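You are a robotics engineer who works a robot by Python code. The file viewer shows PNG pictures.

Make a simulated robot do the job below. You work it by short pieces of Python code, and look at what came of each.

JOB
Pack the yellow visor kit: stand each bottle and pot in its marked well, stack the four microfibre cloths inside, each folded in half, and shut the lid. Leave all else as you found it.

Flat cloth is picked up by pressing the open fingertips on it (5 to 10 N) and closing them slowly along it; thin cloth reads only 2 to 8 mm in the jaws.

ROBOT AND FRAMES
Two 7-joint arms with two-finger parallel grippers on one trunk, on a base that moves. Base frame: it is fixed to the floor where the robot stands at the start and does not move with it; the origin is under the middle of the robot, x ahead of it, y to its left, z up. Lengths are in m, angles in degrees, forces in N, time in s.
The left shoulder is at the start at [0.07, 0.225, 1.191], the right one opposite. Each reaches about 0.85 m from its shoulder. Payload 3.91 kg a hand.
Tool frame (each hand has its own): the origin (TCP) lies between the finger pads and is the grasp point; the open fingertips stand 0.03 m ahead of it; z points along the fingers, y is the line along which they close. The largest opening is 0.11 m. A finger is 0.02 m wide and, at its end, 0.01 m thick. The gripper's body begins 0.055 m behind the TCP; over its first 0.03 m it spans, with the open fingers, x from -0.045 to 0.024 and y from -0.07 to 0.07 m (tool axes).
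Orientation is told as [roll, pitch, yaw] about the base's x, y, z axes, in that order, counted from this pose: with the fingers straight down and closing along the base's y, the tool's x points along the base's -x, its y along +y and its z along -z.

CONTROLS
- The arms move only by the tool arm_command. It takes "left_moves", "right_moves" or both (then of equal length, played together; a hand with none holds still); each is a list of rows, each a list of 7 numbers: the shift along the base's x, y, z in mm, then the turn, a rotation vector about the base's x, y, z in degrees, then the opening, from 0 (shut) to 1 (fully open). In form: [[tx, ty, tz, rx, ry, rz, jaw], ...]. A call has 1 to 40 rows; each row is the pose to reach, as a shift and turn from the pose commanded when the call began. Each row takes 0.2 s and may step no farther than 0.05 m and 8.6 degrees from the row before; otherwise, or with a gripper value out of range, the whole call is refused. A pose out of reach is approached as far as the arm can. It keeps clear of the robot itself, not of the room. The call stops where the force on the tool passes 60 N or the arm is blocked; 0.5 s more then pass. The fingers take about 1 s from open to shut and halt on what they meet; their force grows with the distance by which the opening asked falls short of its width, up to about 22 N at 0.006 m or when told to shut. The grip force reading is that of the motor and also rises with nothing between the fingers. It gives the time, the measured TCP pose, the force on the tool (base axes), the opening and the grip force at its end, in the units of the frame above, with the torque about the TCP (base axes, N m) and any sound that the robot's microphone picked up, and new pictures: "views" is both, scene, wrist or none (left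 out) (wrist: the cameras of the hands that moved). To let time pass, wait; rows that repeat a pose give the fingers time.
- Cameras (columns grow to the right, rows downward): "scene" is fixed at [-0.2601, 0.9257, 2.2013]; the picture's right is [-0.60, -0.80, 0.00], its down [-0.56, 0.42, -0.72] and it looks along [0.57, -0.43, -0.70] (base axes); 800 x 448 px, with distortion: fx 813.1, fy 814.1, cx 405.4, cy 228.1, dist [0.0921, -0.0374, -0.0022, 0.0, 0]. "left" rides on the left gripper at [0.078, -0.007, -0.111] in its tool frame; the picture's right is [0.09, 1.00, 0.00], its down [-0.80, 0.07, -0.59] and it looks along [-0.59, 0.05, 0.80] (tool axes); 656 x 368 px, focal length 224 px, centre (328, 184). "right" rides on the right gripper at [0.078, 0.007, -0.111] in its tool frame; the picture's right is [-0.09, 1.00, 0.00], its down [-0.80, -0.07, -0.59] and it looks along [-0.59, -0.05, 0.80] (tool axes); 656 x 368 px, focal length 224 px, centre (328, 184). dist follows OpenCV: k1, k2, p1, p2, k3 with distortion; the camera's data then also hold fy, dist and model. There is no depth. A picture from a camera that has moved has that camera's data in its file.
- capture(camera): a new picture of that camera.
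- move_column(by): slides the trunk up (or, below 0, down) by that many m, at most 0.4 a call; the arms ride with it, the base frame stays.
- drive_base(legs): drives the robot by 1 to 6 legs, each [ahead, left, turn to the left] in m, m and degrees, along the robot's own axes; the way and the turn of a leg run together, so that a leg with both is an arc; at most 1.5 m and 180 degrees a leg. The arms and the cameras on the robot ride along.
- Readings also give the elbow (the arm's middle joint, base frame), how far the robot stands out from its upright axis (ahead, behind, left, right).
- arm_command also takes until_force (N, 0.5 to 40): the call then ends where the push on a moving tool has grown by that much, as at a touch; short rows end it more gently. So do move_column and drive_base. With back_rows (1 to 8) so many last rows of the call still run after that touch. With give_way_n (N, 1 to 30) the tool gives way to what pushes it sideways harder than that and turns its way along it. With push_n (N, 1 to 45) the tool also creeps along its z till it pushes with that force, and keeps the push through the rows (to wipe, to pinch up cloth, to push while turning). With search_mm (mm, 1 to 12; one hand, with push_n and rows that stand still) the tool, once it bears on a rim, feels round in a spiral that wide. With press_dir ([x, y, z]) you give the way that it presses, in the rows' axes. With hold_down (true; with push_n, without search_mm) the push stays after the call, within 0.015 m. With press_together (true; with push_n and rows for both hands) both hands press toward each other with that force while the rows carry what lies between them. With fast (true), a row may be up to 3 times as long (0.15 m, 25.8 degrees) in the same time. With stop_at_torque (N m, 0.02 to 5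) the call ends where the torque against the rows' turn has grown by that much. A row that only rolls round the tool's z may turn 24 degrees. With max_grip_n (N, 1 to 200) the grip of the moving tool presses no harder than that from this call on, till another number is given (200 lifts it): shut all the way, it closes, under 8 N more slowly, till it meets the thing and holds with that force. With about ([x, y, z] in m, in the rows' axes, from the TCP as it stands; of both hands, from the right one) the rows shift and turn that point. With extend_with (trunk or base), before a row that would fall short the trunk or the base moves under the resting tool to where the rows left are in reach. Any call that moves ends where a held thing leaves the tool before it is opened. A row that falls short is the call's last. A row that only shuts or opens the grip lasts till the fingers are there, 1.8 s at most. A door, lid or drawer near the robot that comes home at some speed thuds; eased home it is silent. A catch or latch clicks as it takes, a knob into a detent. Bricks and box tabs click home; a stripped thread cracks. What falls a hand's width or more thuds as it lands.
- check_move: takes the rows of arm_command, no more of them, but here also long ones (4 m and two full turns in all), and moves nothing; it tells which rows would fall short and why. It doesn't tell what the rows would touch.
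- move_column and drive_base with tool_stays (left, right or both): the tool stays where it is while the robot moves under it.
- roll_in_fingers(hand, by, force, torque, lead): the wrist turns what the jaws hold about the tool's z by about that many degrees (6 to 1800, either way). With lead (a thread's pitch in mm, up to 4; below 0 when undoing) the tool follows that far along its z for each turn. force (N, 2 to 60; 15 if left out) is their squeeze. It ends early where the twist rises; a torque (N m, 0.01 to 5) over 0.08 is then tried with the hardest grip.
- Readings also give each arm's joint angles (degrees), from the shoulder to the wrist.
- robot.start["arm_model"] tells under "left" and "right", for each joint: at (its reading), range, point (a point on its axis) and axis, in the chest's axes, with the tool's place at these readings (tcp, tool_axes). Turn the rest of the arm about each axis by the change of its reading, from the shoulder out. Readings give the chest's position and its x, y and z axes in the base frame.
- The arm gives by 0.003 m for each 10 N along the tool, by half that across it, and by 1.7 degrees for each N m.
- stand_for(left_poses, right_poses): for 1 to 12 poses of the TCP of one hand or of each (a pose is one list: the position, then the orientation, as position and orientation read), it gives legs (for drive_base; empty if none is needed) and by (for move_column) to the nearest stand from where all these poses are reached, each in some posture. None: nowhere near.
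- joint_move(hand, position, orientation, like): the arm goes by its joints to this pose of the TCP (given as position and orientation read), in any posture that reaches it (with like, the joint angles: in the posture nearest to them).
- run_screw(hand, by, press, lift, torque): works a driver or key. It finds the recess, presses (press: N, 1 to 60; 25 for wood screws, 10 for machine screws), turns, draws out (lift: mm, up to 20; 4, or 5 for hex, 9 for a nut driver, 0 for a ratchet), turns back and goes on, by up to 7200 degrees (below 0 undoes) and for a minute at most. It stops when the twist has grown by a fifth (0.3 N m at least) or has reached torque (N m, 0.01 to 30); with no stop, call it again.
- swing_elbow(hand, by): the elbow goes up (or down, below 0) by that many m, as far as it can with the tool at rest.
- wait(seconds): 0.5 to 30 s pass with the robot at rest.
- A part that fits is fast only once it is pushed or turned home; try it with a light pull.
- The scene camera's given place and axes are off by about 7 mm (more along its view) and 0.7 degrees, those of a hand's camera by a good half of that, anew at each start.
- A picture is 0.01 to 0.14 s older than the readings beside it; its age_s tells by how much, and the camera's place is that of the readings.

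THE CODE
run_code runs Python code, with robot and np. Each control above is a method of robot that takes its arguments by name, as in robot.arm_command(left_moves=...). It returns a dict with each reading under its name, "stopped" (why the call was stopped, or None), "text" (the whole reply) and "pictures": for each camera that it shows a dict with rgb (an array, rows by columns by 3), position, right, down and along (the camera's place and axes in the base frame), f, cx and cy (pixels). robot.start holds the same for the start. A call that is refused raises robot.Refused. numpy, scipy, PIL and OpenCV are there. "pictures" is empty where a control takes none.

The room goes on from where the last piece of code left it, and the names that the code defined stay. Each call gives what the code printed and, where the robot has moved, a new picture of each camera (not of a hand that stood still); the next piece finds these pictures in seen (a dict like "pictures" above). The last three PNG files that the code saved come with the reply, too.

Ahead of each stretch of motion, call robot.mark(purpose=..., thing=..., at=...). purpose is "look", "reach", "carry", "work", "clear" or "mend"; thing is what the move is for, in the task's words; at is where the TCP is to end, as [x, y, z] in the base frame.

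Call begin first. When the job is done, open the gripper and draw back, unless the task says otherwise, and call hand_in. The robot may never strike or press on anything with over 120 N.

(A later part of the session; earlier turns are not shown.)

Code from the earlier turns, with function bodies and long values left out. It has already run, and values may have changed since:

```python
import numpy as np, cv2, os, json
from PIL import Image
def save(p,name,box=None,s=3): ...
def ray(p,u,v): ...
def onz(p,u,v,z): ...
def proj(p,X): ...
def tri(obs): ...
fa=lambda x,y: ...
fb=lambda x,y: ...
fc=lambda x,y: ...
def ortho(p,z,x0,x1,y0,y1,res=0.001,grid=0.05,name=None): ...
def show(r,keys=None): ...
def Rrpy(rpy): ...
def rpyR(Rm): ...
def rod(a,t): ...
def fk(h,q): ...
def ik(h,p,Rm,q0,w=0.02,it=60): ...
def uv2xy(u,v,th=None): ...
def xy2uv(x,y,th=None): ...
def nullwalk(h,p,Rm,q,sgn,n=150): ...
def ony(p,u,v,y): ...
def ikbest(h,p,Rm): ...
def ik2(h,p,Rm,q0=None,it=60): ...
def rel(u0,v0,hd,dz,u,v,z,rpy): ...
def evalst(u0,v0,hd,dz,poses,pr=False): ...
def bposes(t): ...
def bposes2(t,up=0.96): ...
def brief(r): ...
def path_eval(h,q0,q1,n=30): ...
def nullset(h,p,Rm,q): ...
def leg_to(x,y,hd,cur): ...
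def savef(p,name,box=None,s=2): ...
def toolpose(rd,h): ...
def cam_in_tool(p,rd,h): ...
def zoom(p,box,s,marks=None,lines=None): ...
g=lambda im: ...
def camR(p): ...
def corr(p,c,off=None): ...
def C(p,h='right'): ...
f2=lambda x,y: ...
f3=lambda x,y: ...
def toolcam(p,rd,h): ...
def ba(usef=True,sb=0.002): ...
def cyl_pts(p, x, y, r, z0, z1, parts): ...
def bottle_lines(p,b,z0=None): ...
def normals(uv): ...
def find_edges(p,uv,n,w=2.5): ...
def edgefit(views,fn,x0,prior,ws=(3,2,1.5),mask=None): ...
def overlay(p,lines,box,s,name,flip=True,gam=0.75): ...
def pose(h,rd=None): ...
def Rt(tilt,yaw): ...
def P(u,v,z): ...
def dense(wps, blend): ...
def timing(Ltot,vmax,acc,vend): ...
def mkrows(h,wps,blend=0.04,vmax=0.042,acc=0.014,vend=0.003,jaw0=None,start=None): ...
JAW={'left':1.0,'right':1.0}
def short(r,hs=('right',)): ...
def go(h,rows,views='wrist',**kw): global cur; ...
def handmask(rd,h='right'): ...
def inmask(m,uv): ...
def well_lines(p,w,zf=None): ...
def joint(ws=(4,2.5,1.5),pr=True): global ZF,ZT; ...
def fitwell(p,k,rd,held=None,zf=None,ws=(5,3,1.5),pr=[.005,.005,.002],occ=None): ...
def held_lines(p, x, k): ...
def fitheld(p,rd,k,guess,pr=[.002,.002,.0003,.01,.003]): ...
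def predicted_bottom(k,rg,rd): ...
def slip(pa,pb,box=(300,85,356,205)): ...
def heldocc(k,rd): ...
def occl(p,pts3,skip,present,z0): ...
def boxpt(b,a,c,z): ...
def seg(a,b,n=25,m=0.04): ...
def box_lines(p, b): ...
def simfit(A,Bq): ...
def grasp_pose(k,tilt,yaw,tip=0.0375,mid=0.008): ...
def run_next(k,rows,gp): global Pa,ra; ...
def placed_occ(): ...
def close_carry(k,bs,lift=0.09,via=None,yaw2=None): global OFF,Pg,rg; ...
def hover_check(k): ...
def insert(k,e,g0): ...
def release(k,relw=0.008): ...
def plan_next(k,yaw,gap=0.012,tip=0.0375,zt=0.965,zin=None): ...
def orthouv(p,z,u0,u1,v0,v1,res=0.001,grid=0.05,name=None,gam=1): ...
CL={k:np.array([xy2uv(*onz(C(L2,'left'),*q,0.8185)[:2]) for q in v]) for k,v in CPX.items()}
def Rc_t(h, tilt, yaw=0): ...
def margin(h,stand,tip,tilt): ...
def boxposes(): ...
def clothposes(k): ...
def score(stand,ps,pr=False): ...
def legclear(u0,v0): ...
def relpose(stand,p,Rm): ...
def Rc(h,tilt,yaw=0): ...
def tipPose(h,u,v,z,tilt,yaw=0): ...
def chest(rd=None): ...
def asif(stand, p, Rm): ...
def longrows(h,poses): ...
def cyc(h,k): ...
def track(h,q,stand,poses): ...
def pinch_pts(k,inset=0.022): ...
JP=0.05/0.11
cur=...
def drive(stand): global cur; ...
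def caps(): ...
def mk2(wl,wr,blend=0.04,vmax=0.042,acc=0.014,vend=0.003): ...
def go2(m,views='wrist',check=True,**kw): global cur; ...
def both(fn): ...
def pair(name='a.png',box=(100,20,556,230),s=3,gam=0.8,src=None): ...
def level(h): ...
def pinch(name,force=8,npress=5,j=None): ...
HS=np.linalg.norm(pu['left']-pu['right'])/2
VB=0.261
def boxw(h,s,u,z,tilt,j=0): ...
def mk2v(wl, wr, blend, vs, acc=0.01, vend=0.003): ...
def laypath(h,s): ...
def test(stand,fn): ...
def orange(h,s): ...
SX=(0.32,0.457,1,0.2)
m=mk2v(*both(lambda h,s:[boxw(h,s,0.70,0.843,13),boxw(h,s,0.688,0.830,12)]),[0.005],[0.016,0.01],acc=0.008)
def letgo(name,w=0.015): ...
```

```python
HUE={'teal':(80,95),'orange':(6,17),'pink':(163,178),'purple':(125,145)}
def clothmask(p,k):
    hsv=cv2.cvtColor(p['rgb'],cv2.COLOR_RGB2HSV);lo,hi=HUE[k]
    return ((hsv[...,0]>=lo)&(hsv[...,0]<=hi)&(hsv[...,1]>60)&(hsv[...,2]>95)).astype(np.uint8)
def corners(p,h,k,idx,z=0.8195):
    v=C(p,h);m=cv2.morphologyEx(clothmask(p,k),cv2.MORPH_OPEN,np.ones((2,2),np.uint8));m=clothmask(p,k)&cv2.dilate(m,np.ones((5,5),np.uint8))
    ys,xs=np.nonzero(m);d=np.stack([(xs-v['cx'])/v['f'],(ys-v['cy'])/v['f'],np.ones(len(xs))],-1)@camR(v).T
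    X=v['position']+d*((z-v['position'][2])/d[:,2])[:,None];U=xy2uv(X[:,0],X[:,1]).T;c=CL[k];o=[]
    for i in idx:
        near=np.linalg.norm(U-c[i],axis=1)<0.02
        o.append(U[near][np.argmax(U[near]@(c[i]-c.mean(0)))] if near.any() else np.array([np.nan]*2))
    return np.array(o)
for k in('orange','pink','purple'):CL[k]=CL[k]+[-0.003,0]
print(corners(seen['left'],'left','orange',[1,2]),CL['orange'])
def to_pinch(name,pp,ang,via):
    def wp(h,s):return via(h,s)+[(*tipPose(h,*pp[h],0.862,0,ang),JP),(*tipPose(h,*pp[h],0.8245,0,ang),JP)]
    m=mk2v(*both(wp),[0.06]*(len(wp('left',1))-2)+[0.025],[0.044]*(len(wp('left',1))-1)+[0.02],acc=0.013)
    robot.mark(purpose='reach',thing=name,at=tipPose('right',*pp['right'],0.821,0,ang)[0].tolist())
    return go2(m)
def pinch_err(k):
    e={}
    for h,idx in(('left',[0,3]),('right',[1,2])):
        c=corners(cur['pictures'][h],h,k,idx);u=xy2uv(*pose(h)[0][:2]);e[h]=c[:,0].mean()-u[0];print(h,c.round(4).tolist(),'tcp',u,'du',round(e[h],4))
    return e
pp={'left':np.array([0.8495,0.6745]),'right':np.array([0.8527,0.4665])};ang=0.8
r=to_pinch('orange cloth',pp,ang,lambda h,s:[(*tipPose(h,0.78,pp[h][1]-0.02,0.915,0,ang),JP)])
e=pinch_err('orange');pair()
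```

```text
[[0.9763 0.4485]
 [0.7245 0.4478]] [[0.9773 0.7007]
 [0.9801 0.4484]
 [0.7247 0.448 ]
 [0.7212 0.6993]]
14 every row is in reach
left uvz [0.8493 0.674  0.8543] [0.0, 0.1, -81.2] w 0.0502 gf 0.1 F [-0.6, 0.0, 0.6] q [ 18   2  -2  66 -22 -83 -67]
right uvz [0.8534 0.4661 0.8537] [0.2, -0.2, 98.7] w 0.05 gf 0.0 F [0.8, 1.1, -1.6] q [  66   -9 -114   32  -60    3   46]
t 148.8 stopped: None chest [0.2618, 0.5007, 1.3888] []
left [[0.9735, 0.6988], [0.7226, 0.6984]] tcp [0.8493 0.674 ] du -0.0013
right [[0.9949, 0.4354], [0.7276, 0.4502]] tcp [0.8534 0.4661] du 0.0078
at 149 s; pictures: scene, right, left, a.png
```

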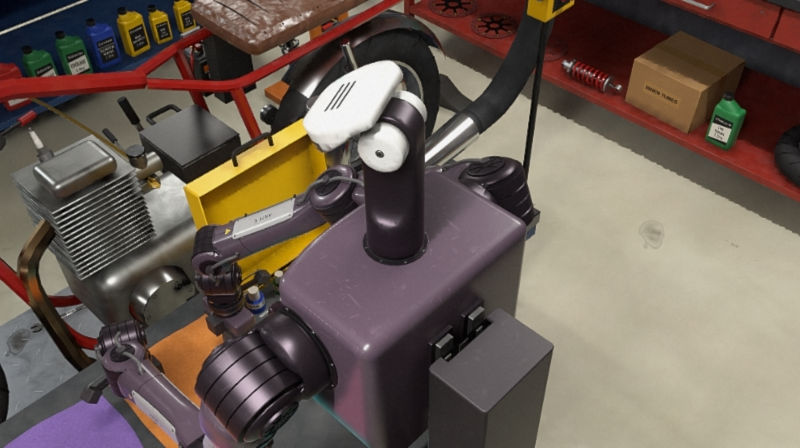

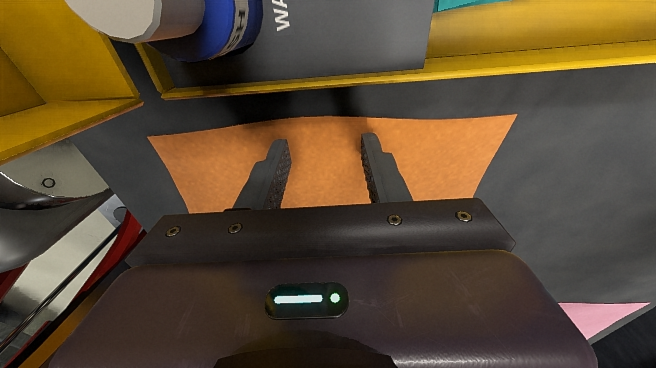

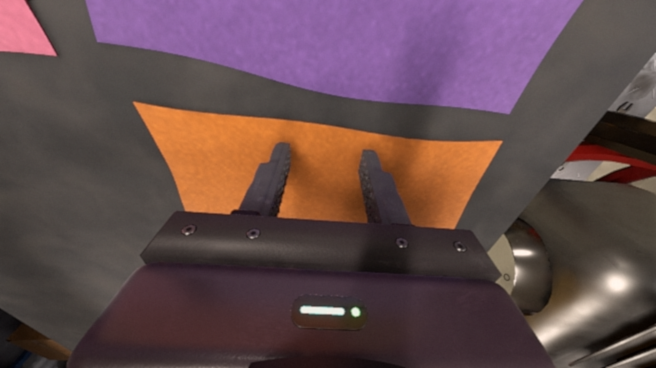

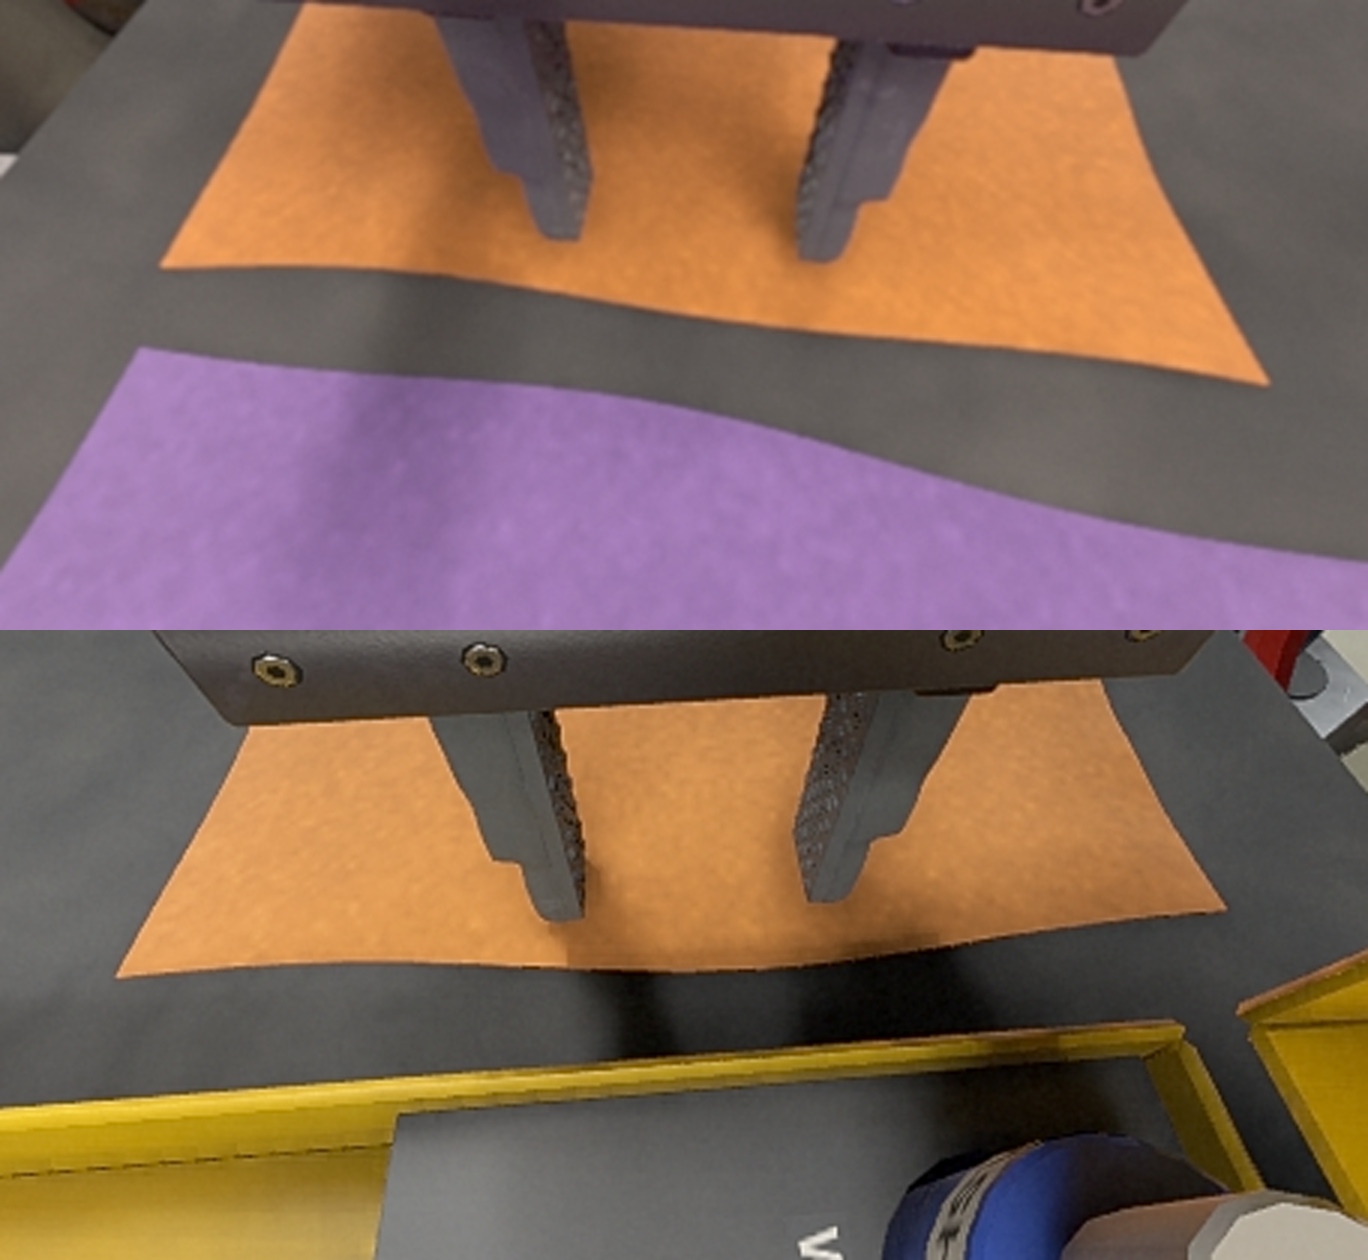

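```python
def pinch(name,force=8,npress=6,du=None):
    robot.mark(purpose='work',thing=name,at=(pose('right')[0]-[0,0,0.003]).tolist())
    m={}
    for h in JAW:
        d=[float(x) for x in uv2xy((du or {}).get(h,0)*1000,0)]
        m[h+'_moves']=[[*d,0,*level(h),JAW[h]]]*npress+[[*d,0,*level(h),0.0]]
    return go2(m,check=False,push_n=force,max_grip_n=21)
r=pinch('orange cloth');pair()
```

```text
left uvz [0.8506 0.6732 0.8512] [0.2, 0.1, -81.3] w 0.007 gf 2.4 F [-1.1, -1.2, 7.9] q [ 18   2  -3  64 -22 -82 -67]
right uvz [0.8528 0.4668 0.8511] [0.1, 0.3, 98.6] w 0.0034 gf 3.9 F [-1.4, 0.2, 8.1] q [  65  -11 -115   27  -60    4   45]
t 155.1 stopped: None chest [0.2587, 0.5003, 1.3889] []
at 155 s; pictures: scene, right, left, a.png
```

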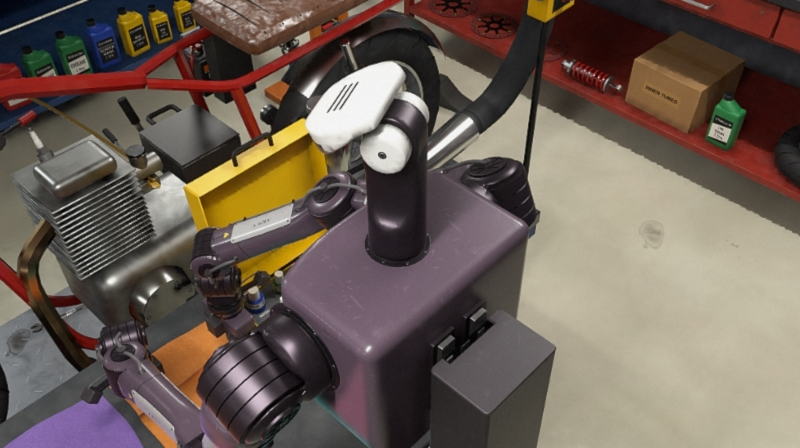

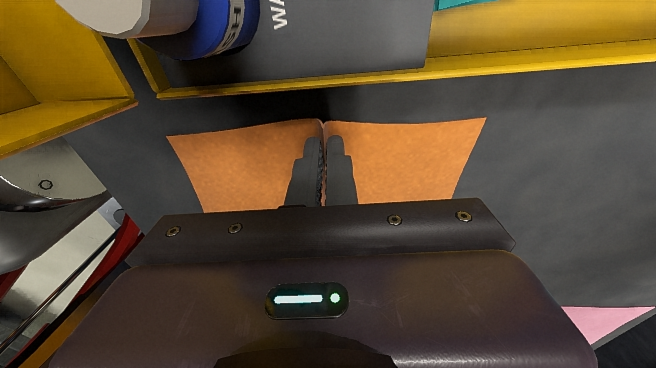

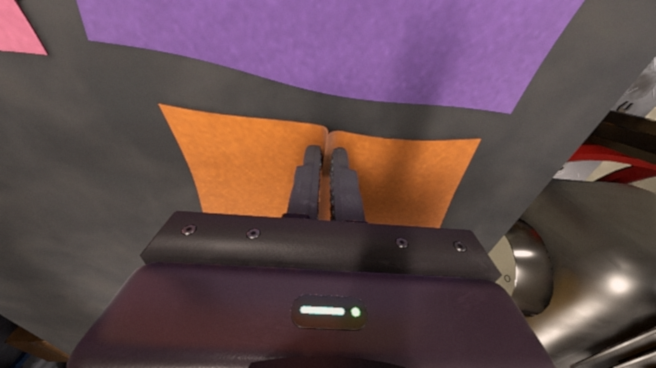

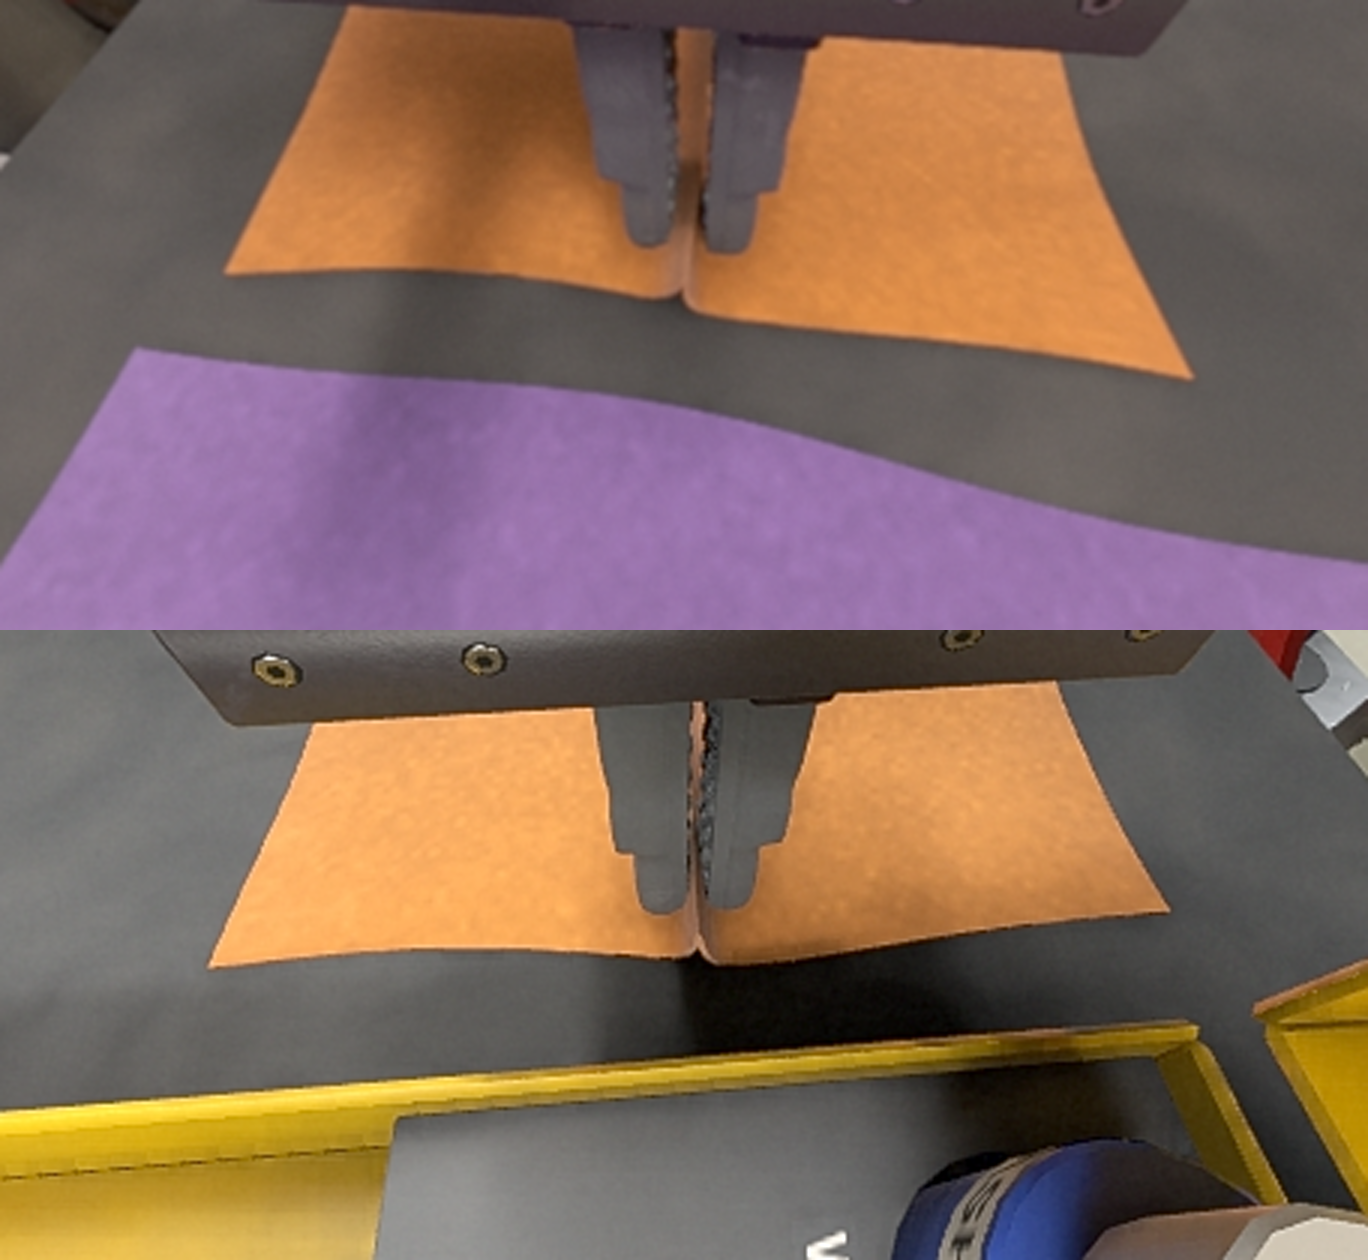

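```python
def halves(k):
    global LH
    o=[]
    for h,idx in(('left',[0,3]),('right',[1,2])):
        u=xy2uv(*pose(h)[0][:2]);keep=CL[k].copy();CL[k]=keep+np.array([[-.018,0],[-.018,0],[.018,0],[.018,0]])
        c=corners(cur['pictures'][h],h,k,idx);CL[k]=keep;o+=list(abs(c[:,0]-u[0]))
    print('half lengths (L far, L near, R far, R near)',np.round(o,4));return np.array(o)
hl=halves('orange')
pu={h:xy2uv(*pose(h)[0][:2]) for h in JAW};HS=np.linalg.norm(pu['left']-pu['right'])/2;vc=(pu['left'][1]+pu['right'][1])/2;print(HS,vc)
m=mk2v(*both(lambda h,s:[(*tipPose(h,*pu[h],0.905,0,ang),0),(*tipPose(h,0.77,vc-0.02+s*HS,0.98,14,0.7),0),boxw(h,s,0.765,0.98,18),boxw(h,s,0.79,0.965,18)]),[0.03,0.05,0.03],[0.026,0.032,0.04,0.02],acc=0.008)
for k in m: m[k]=[[0,0,0,0,0,0,0]]*2+m[k]
print(np.round(m['right_moves'],0)[:,:3].T)
robot.mark(purpose='carry',thing='orange cloth',at=boxw('right',-1,0.688,0.833,12)[0].tolist())
r=go2(m,max_grip_n=200);pair(box=(150,0,506,230),s=3)
```

```text
half lengths (L far, L near, R far, R near) [0.1052 0.109  0.109  0.1044]
0.1032094230194123 0.5700118852022686
[[   0.    0.    0.    0.   -0.   -1.  -11.  -33.  -56.  -75.  -82.  -78.  -74.  -69.  -65.  -61.  -58.  -54.  -44.  -34.  -29.]
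 [   0.    0.    0.    0.   -0.   -0.   -4.  -12.  -21.  -38.  -69. -107. -146. -185. -223. -255. -282. -303. -314. -316. -316.]
 [   0.    0.    6.   21.   43.   68.   91.  112.  132.  149.  157.  158.  158.  158.  158.  158.  158.  156.  151.  145.  142.]]
21 every row is in reach
left uvz [0.7792 0.3653 0.9898] [17.4, 0.0, -81.6] w 0.0025 gf 21.0 F [-0.3, -1.4, 0.5] q [ 21  -5 -49  86 -18 -92 -23]
right uvz [0.7819 0.1575 0.9895] [-18.2, 0.0, 98.3] w 0.003 gf 3.2 F [0.8, -0.1, -1.7] q [  84   69 -113  111  -49  -23   35]
t 160.5 stopped: None chest [0.2609, 0.4971, 1.3886] []
at 161 s; pictures: scene, right, left, a.png
```

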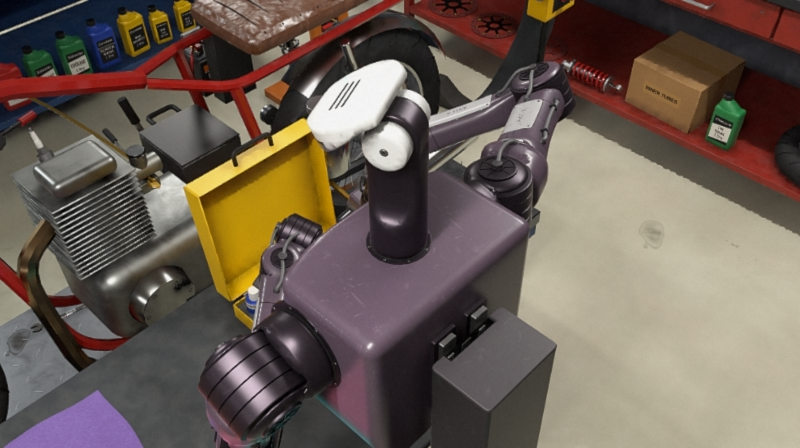

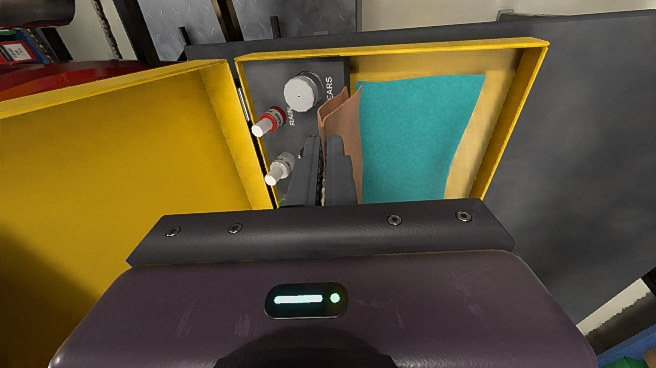

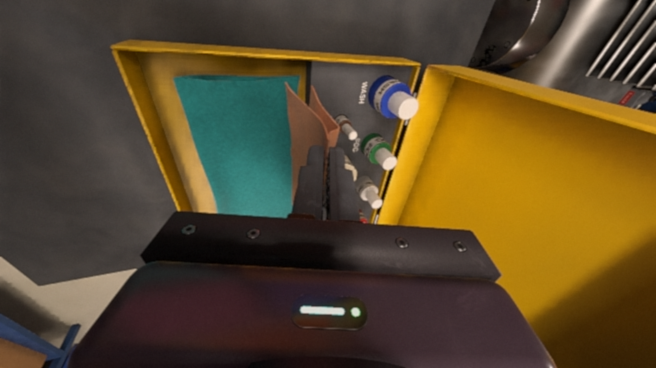

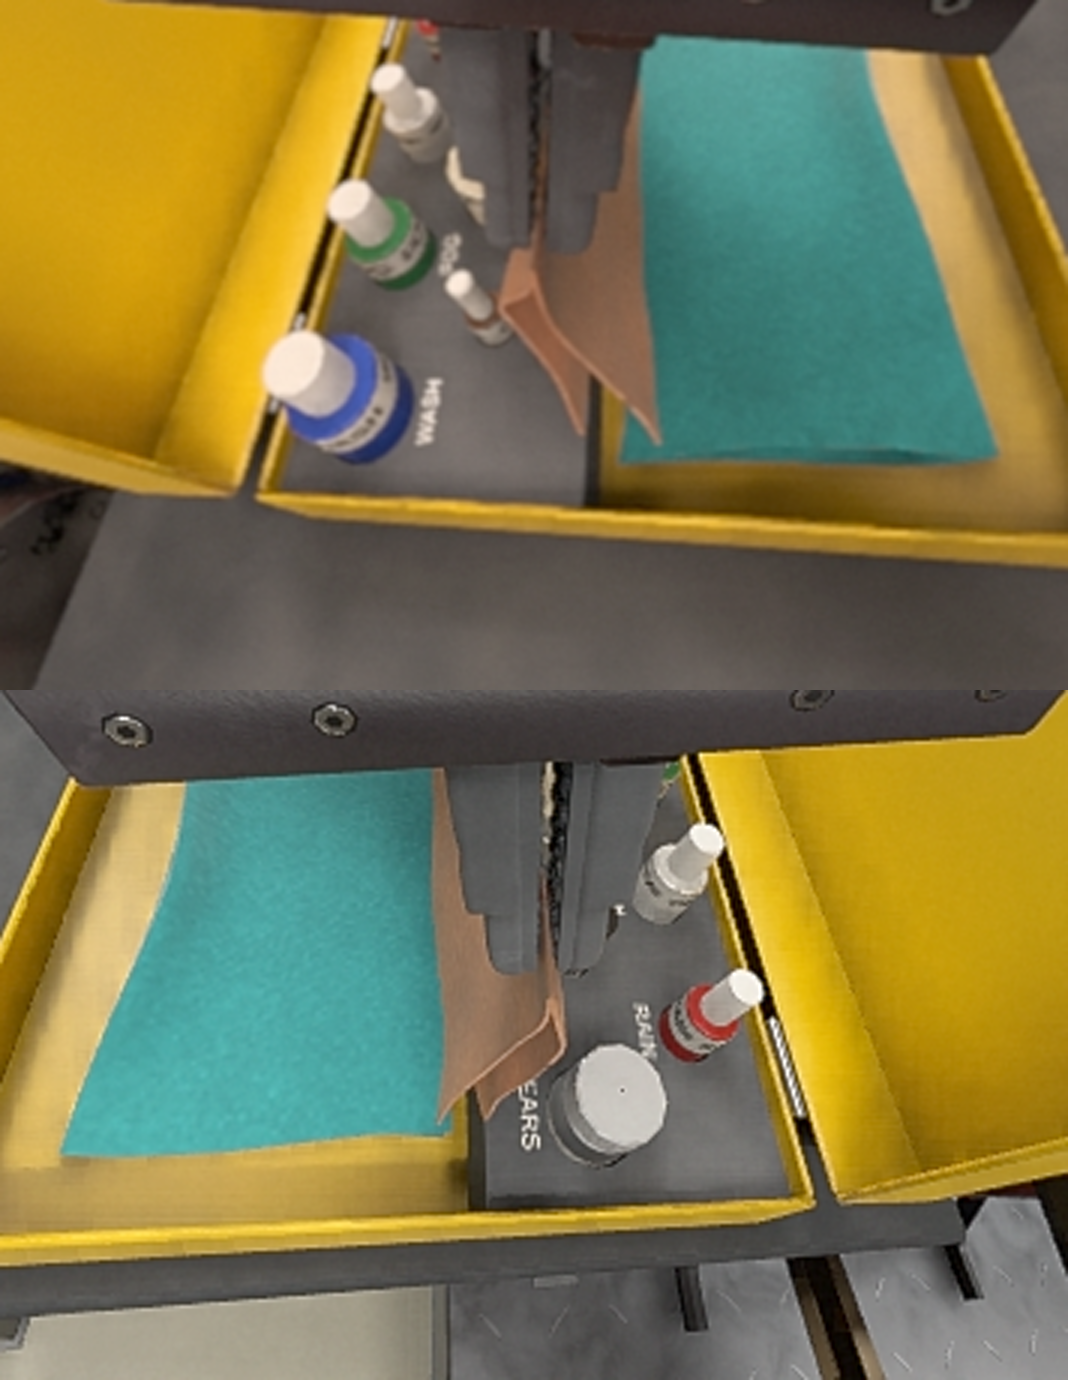

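```python
def hang():
    vl,vr=caps();pair(box=(230,40,426,170),s=5,src={'left':vl,'right':vr});return vl,vr
vl,vr=hang()
for v,pxs in((vl,[(286,82),(312,84)]),(vr,[(360,85),(344,87)])):
    print([np.round(xy2uv(*onz(v,*q,0.855)[:2]),4) for q in pxs])
for v,pxs in((vl,[(175,76),(299,76),(218,205)]),(vr,[(485,75),(358,82),(446,195)])):
    print('teal',[np.round(xy2uv(*onz(v,*q,0.825)[:2]),4) for q in pxs])
```

```text
[array([0.7756, 0.3906]), array([0.8023, 0.3897])]
[array([0.7896, 0.1407]), array([0.8064, 0.1427])]
teal [array([0.6732, 0.3852]), array([0.7948, 0.3905]), array([0.6826, 0.2154])]
teal [array([0.6758, 0.1382]), array([0.7983, 0.1448]), array([0.6765, 0.2868])]
at 161 s; pictures: a.png
```

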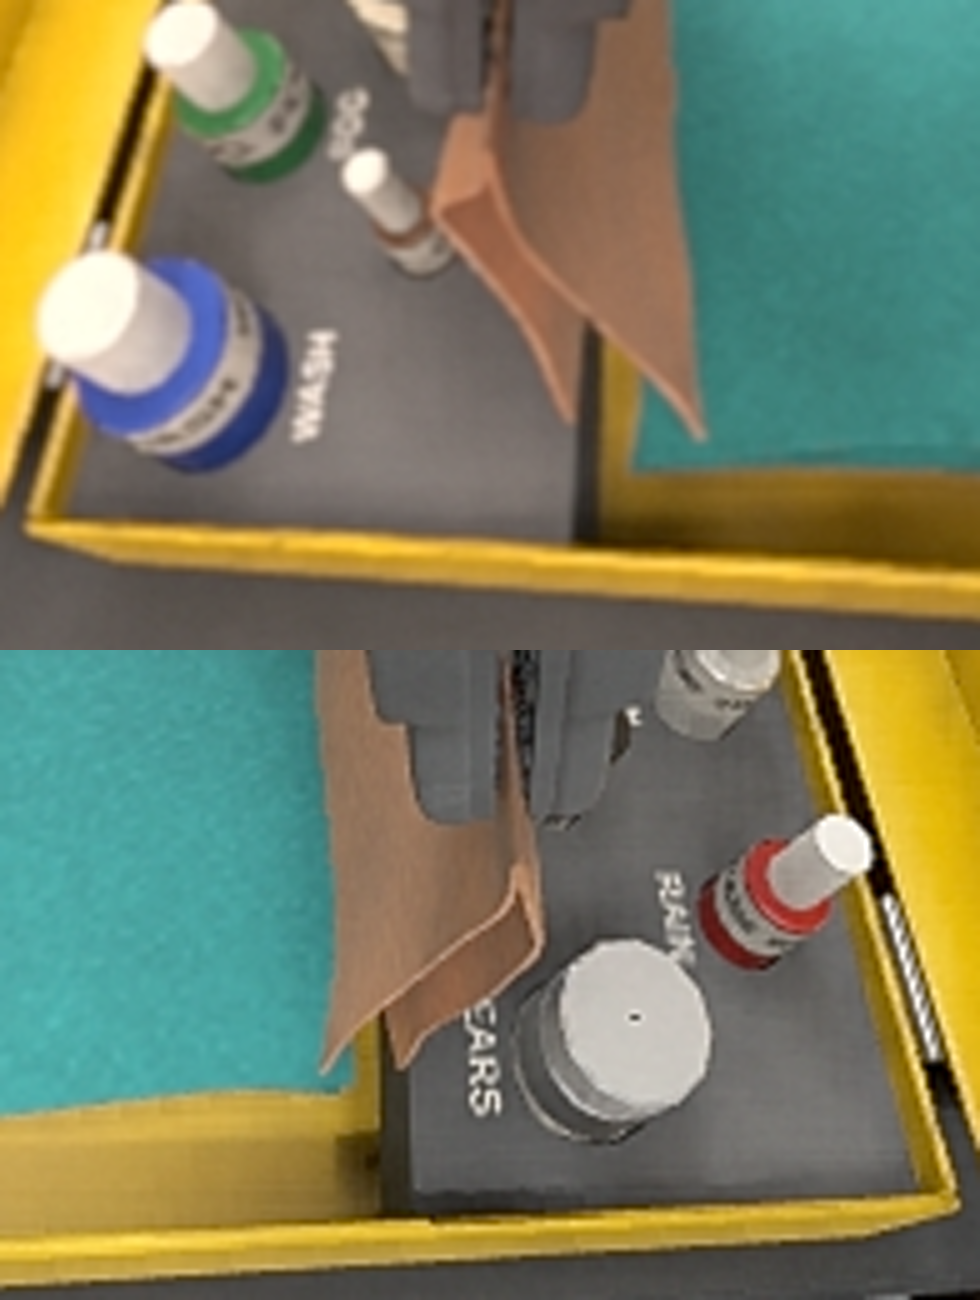

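```python
VB=0.2615
m=mk2v(*both(lambda h,s:[boxw(h,s,0.791,0.951,20),boxw(h,s,0.813,0.938,22),boxw(h,s,0.772,0.927,20),boxw(h,s,0.748,0.903,17)]),[0.006,0.002,0.012],[0.010,0.010,0.010,0.013],acc=0.006)
print(np.round(m['right_moves'],0)[:,:3].T)
r=go2(m);pair(box=(230,40,426,170),s=5)
```

```text
[[ -0.   2.   9.  18.  14.   4.  -5. -14. -23. -32. -38. -41.]
 [  0.   1.   2.   3.   3.   1.   0.  -1.  -2.  -4.  -4.  -5.]
 [ -3. -11. -16. -22. -26. -28. -31. -34. -39. -48. -54. -58.]]
12 every row is in reach
left uvz [0.738  0.3642 0.9316] [17.2, 0.1, -81.9] w 0.0025 gf 20.4 F [0.1, -0.6, -0.4] q [ 19   0 -58  85 -15 -85 -18]
right uvz [0.7399 0.158  0.9316] [-17.2, -0.3, 98.1] w 0.003 gf 2.6 F [1.2, 1.6, 0.2] q [  75   70 -116  110  -38  -27   31]
t 163.7 stopped: None chest [0.2603, 0.497, 1.3886] []
at 164 s; pictures: scene, right, left, a.png
```

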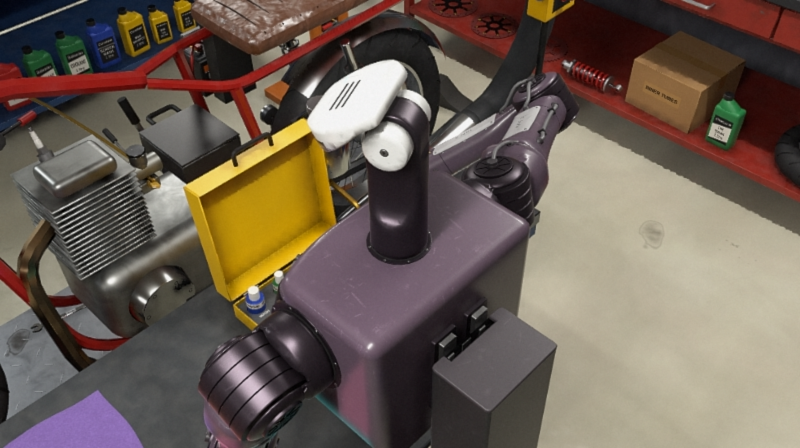

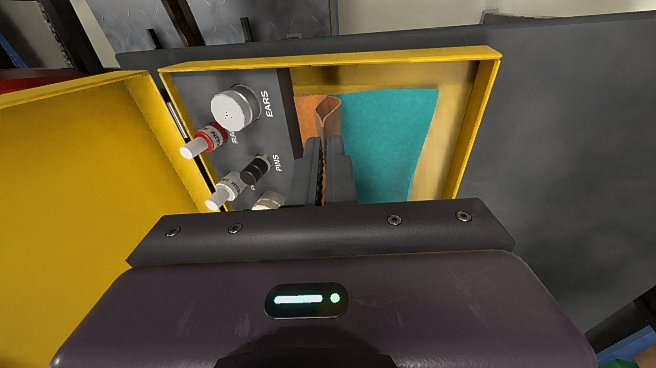

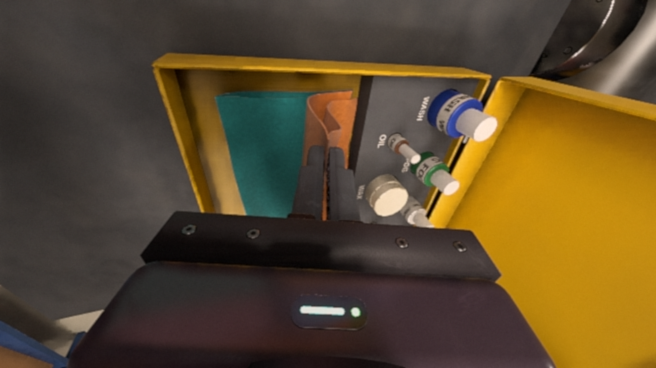

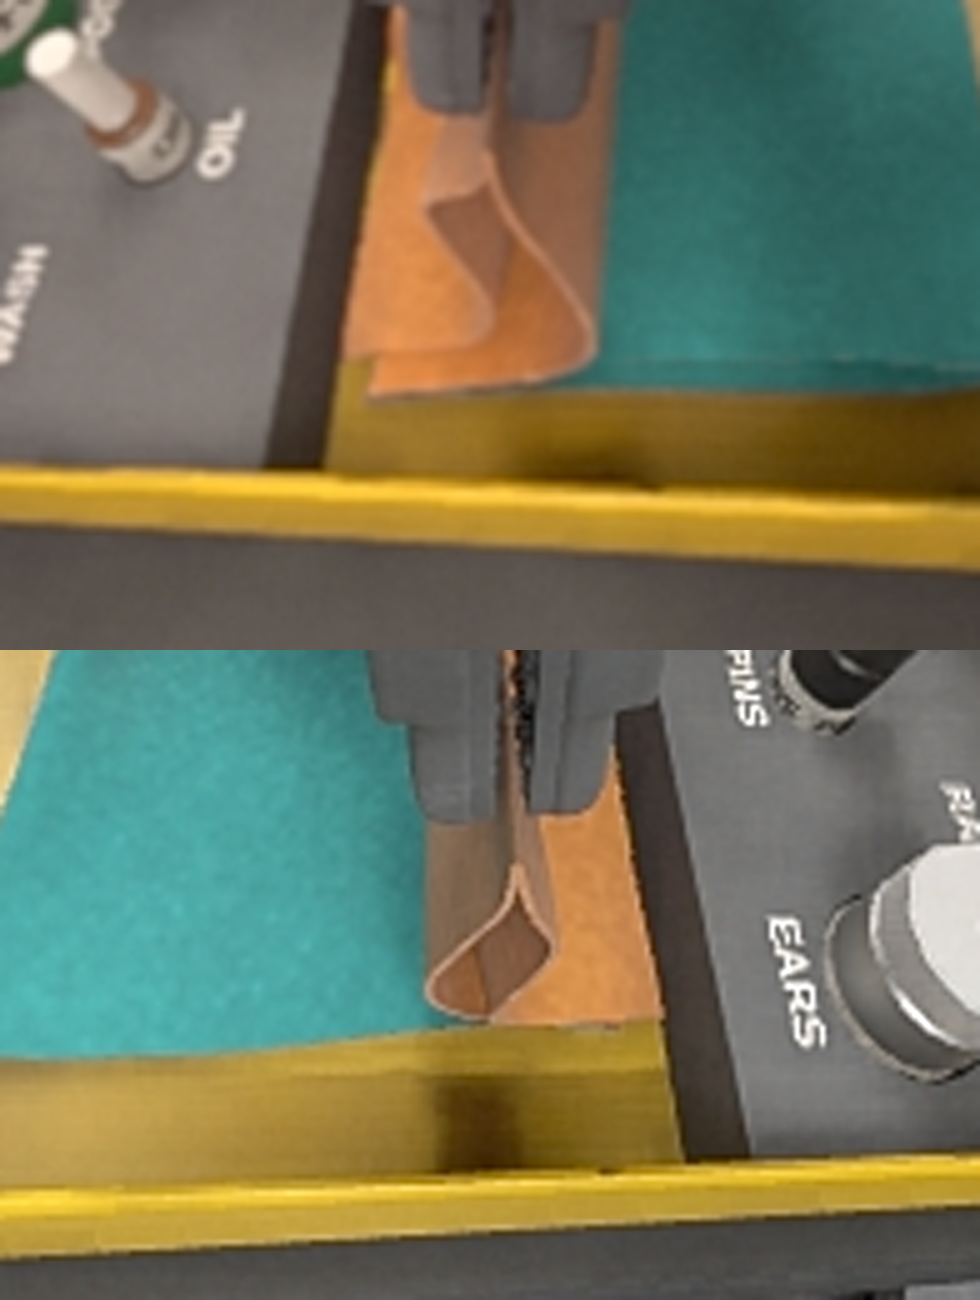

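```python
m=mk2v(*both(lambda h,s:[boxw(h,s,0.70,0.848,13),boxw(h,s,0.688,0.8335,12)]),[0.005],[0.016,0.01],acc=0.008)
r=go2(m,views='none')
r=letgo('orange cloth');pair(box=(150,0,506,230),s=3)
def pick(k):
    pp,ang=pinch_pts(k,0.024)
    def f(h,s):
        u,v=pp[h];return [tipPose(h,u,v,0.92,0,ang),tipPose(h,u,v,0.819,0,ang),tipPose(h,u,v,0.90,0,ang),tipPose(h,min(max(u,0.6),0.78),v-0.02,0.978,12,0)]
    return f
for k,stands in(('pink',[(0.32,0.55,10),(0.32,0.58,8),(0.32,0.6,10),(0.31,0.63,15),(0.30,0.63,10)]),('purple',[(0.32,0.6,15),(0.31,0.63,15),(0.33,0.62,15),(0.33,0.62,10),(0.34,0.60,18)])):
    for s_ in stands: print(k,s_,round(legclear(*s_[:2]),3),test(s_,pick(k))[:150])
```

```text
8 every row is in reach
left uvz [0.6797 0.3653 0.8625] [12.1, -0.4, -81.8] w 0.0025 gf 21.5 F [-1.6, -0.4, 0.8] q [ 14   2 -62  81 -13 -79 -15]
right uvz [0.6832 0.1589 0.8627] [-11.8, 0.2, 98.5] w 0.003 gf 2.3 F [1.5, 0.3, -1.0] q [  68   65 -121  106  -30  -28   29]
t 166.1 stopped: None chest [0.26, 0.4971, 1.3879] []
8 every row is in reach
left uvz [0.7035 0.374  0.9454] [3.9, 0.3, -82.4] w 0.0285 gf 0.2 F [-0.1, -0.5, -0.5] q [  9  -8 -43  88 -21 -97 -27]
right uvz [0.7032 0.1678 0.9453] [-3.8, 0.0, 97.6] w 0.0312 gf 0.0 F [-0.7, -0.3, -2.0] q [  79   66 -115  111  -56  -18   42]
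t 169.2 stopped: None chest [0.2603, 0.4969, 1.3895] []
pink (0.32, 0.55, 10) 0.129 left hand would fall short: row 4 (row 4: the arm would meet the robot's body; short by 0.076 m and 11.0 degrees; another posture of the arm reaches t
pink (0.32, 0.58, 8) 0.101 left hand would fall short: row 2 (row 2: the arm would meet the robot's body; short by 0.034 m and 0.0 degrees; another posture of the arm reaches th
pink (0.32, 0.6, 10) 0.083 every row is in reach
pink (0.31, 0.63, 15) 0.059 every row is in reach
pink (0.3, 0.63, 10) 0.064 every row is in reach
purple (0.32, 0.6, 15) 0.083 every row is in reach
purple (0.31, 0.63, 15) 0.059 every row is in reach
purple (0.33, 0.62, 15) 0.06 every row is in reach
purple (0.33, 0.62, 10) 0.06 right hand would fall short: row 2 (row 2: the arm would meet the robot's body; short by 0.023 m and 0.0 degrees; the last pose is in reach with the t
purple (0.34, 0.6, 18) 0.075 every row is in reach
at 169 s; pictures: scene, right, left, a.png
```

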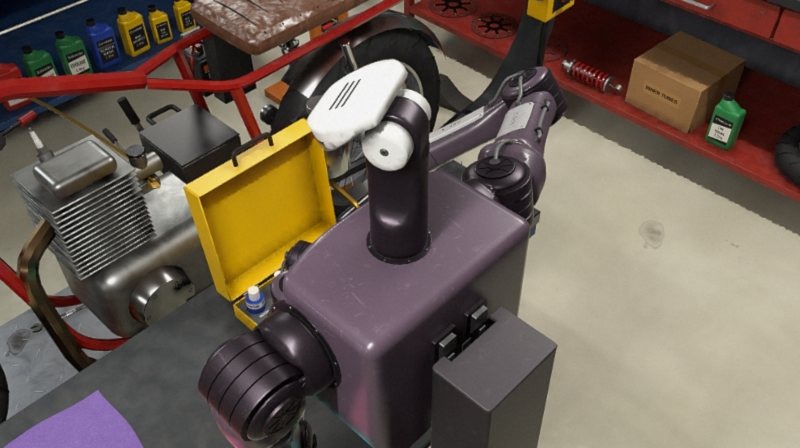

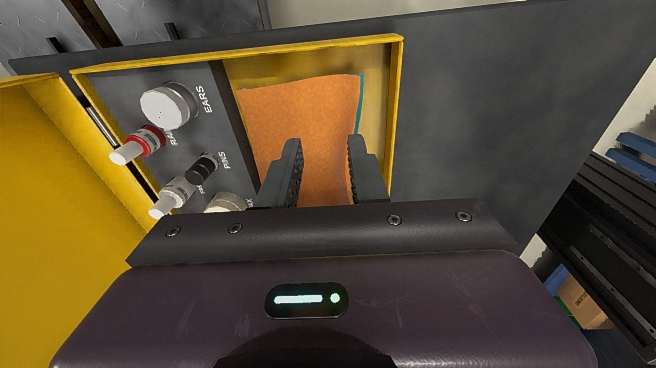

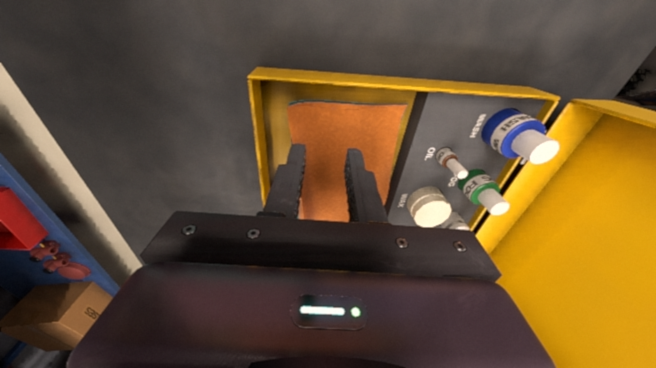

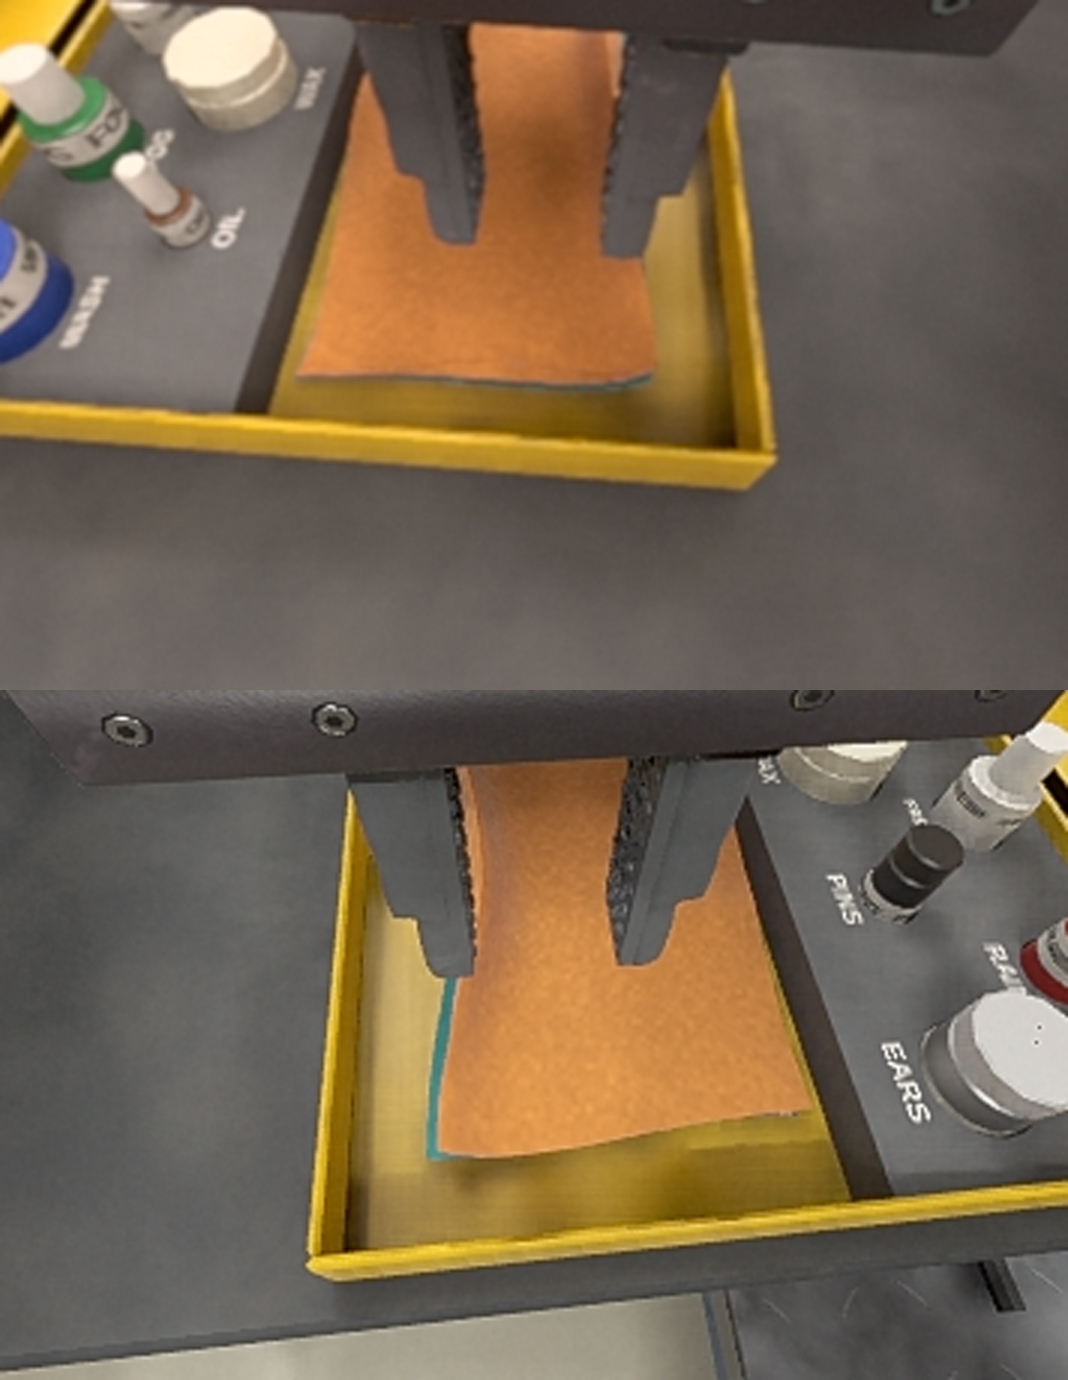

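```python
vl,vr=caps()
Image.fromarray(np.hstack([overlay(vl,[],(270,90,380,230),7,None),overlay(vr,[],(280,65,390,205),7,None)])).save('a.png')
```

```text
at 169 s; pictures: a.png
```

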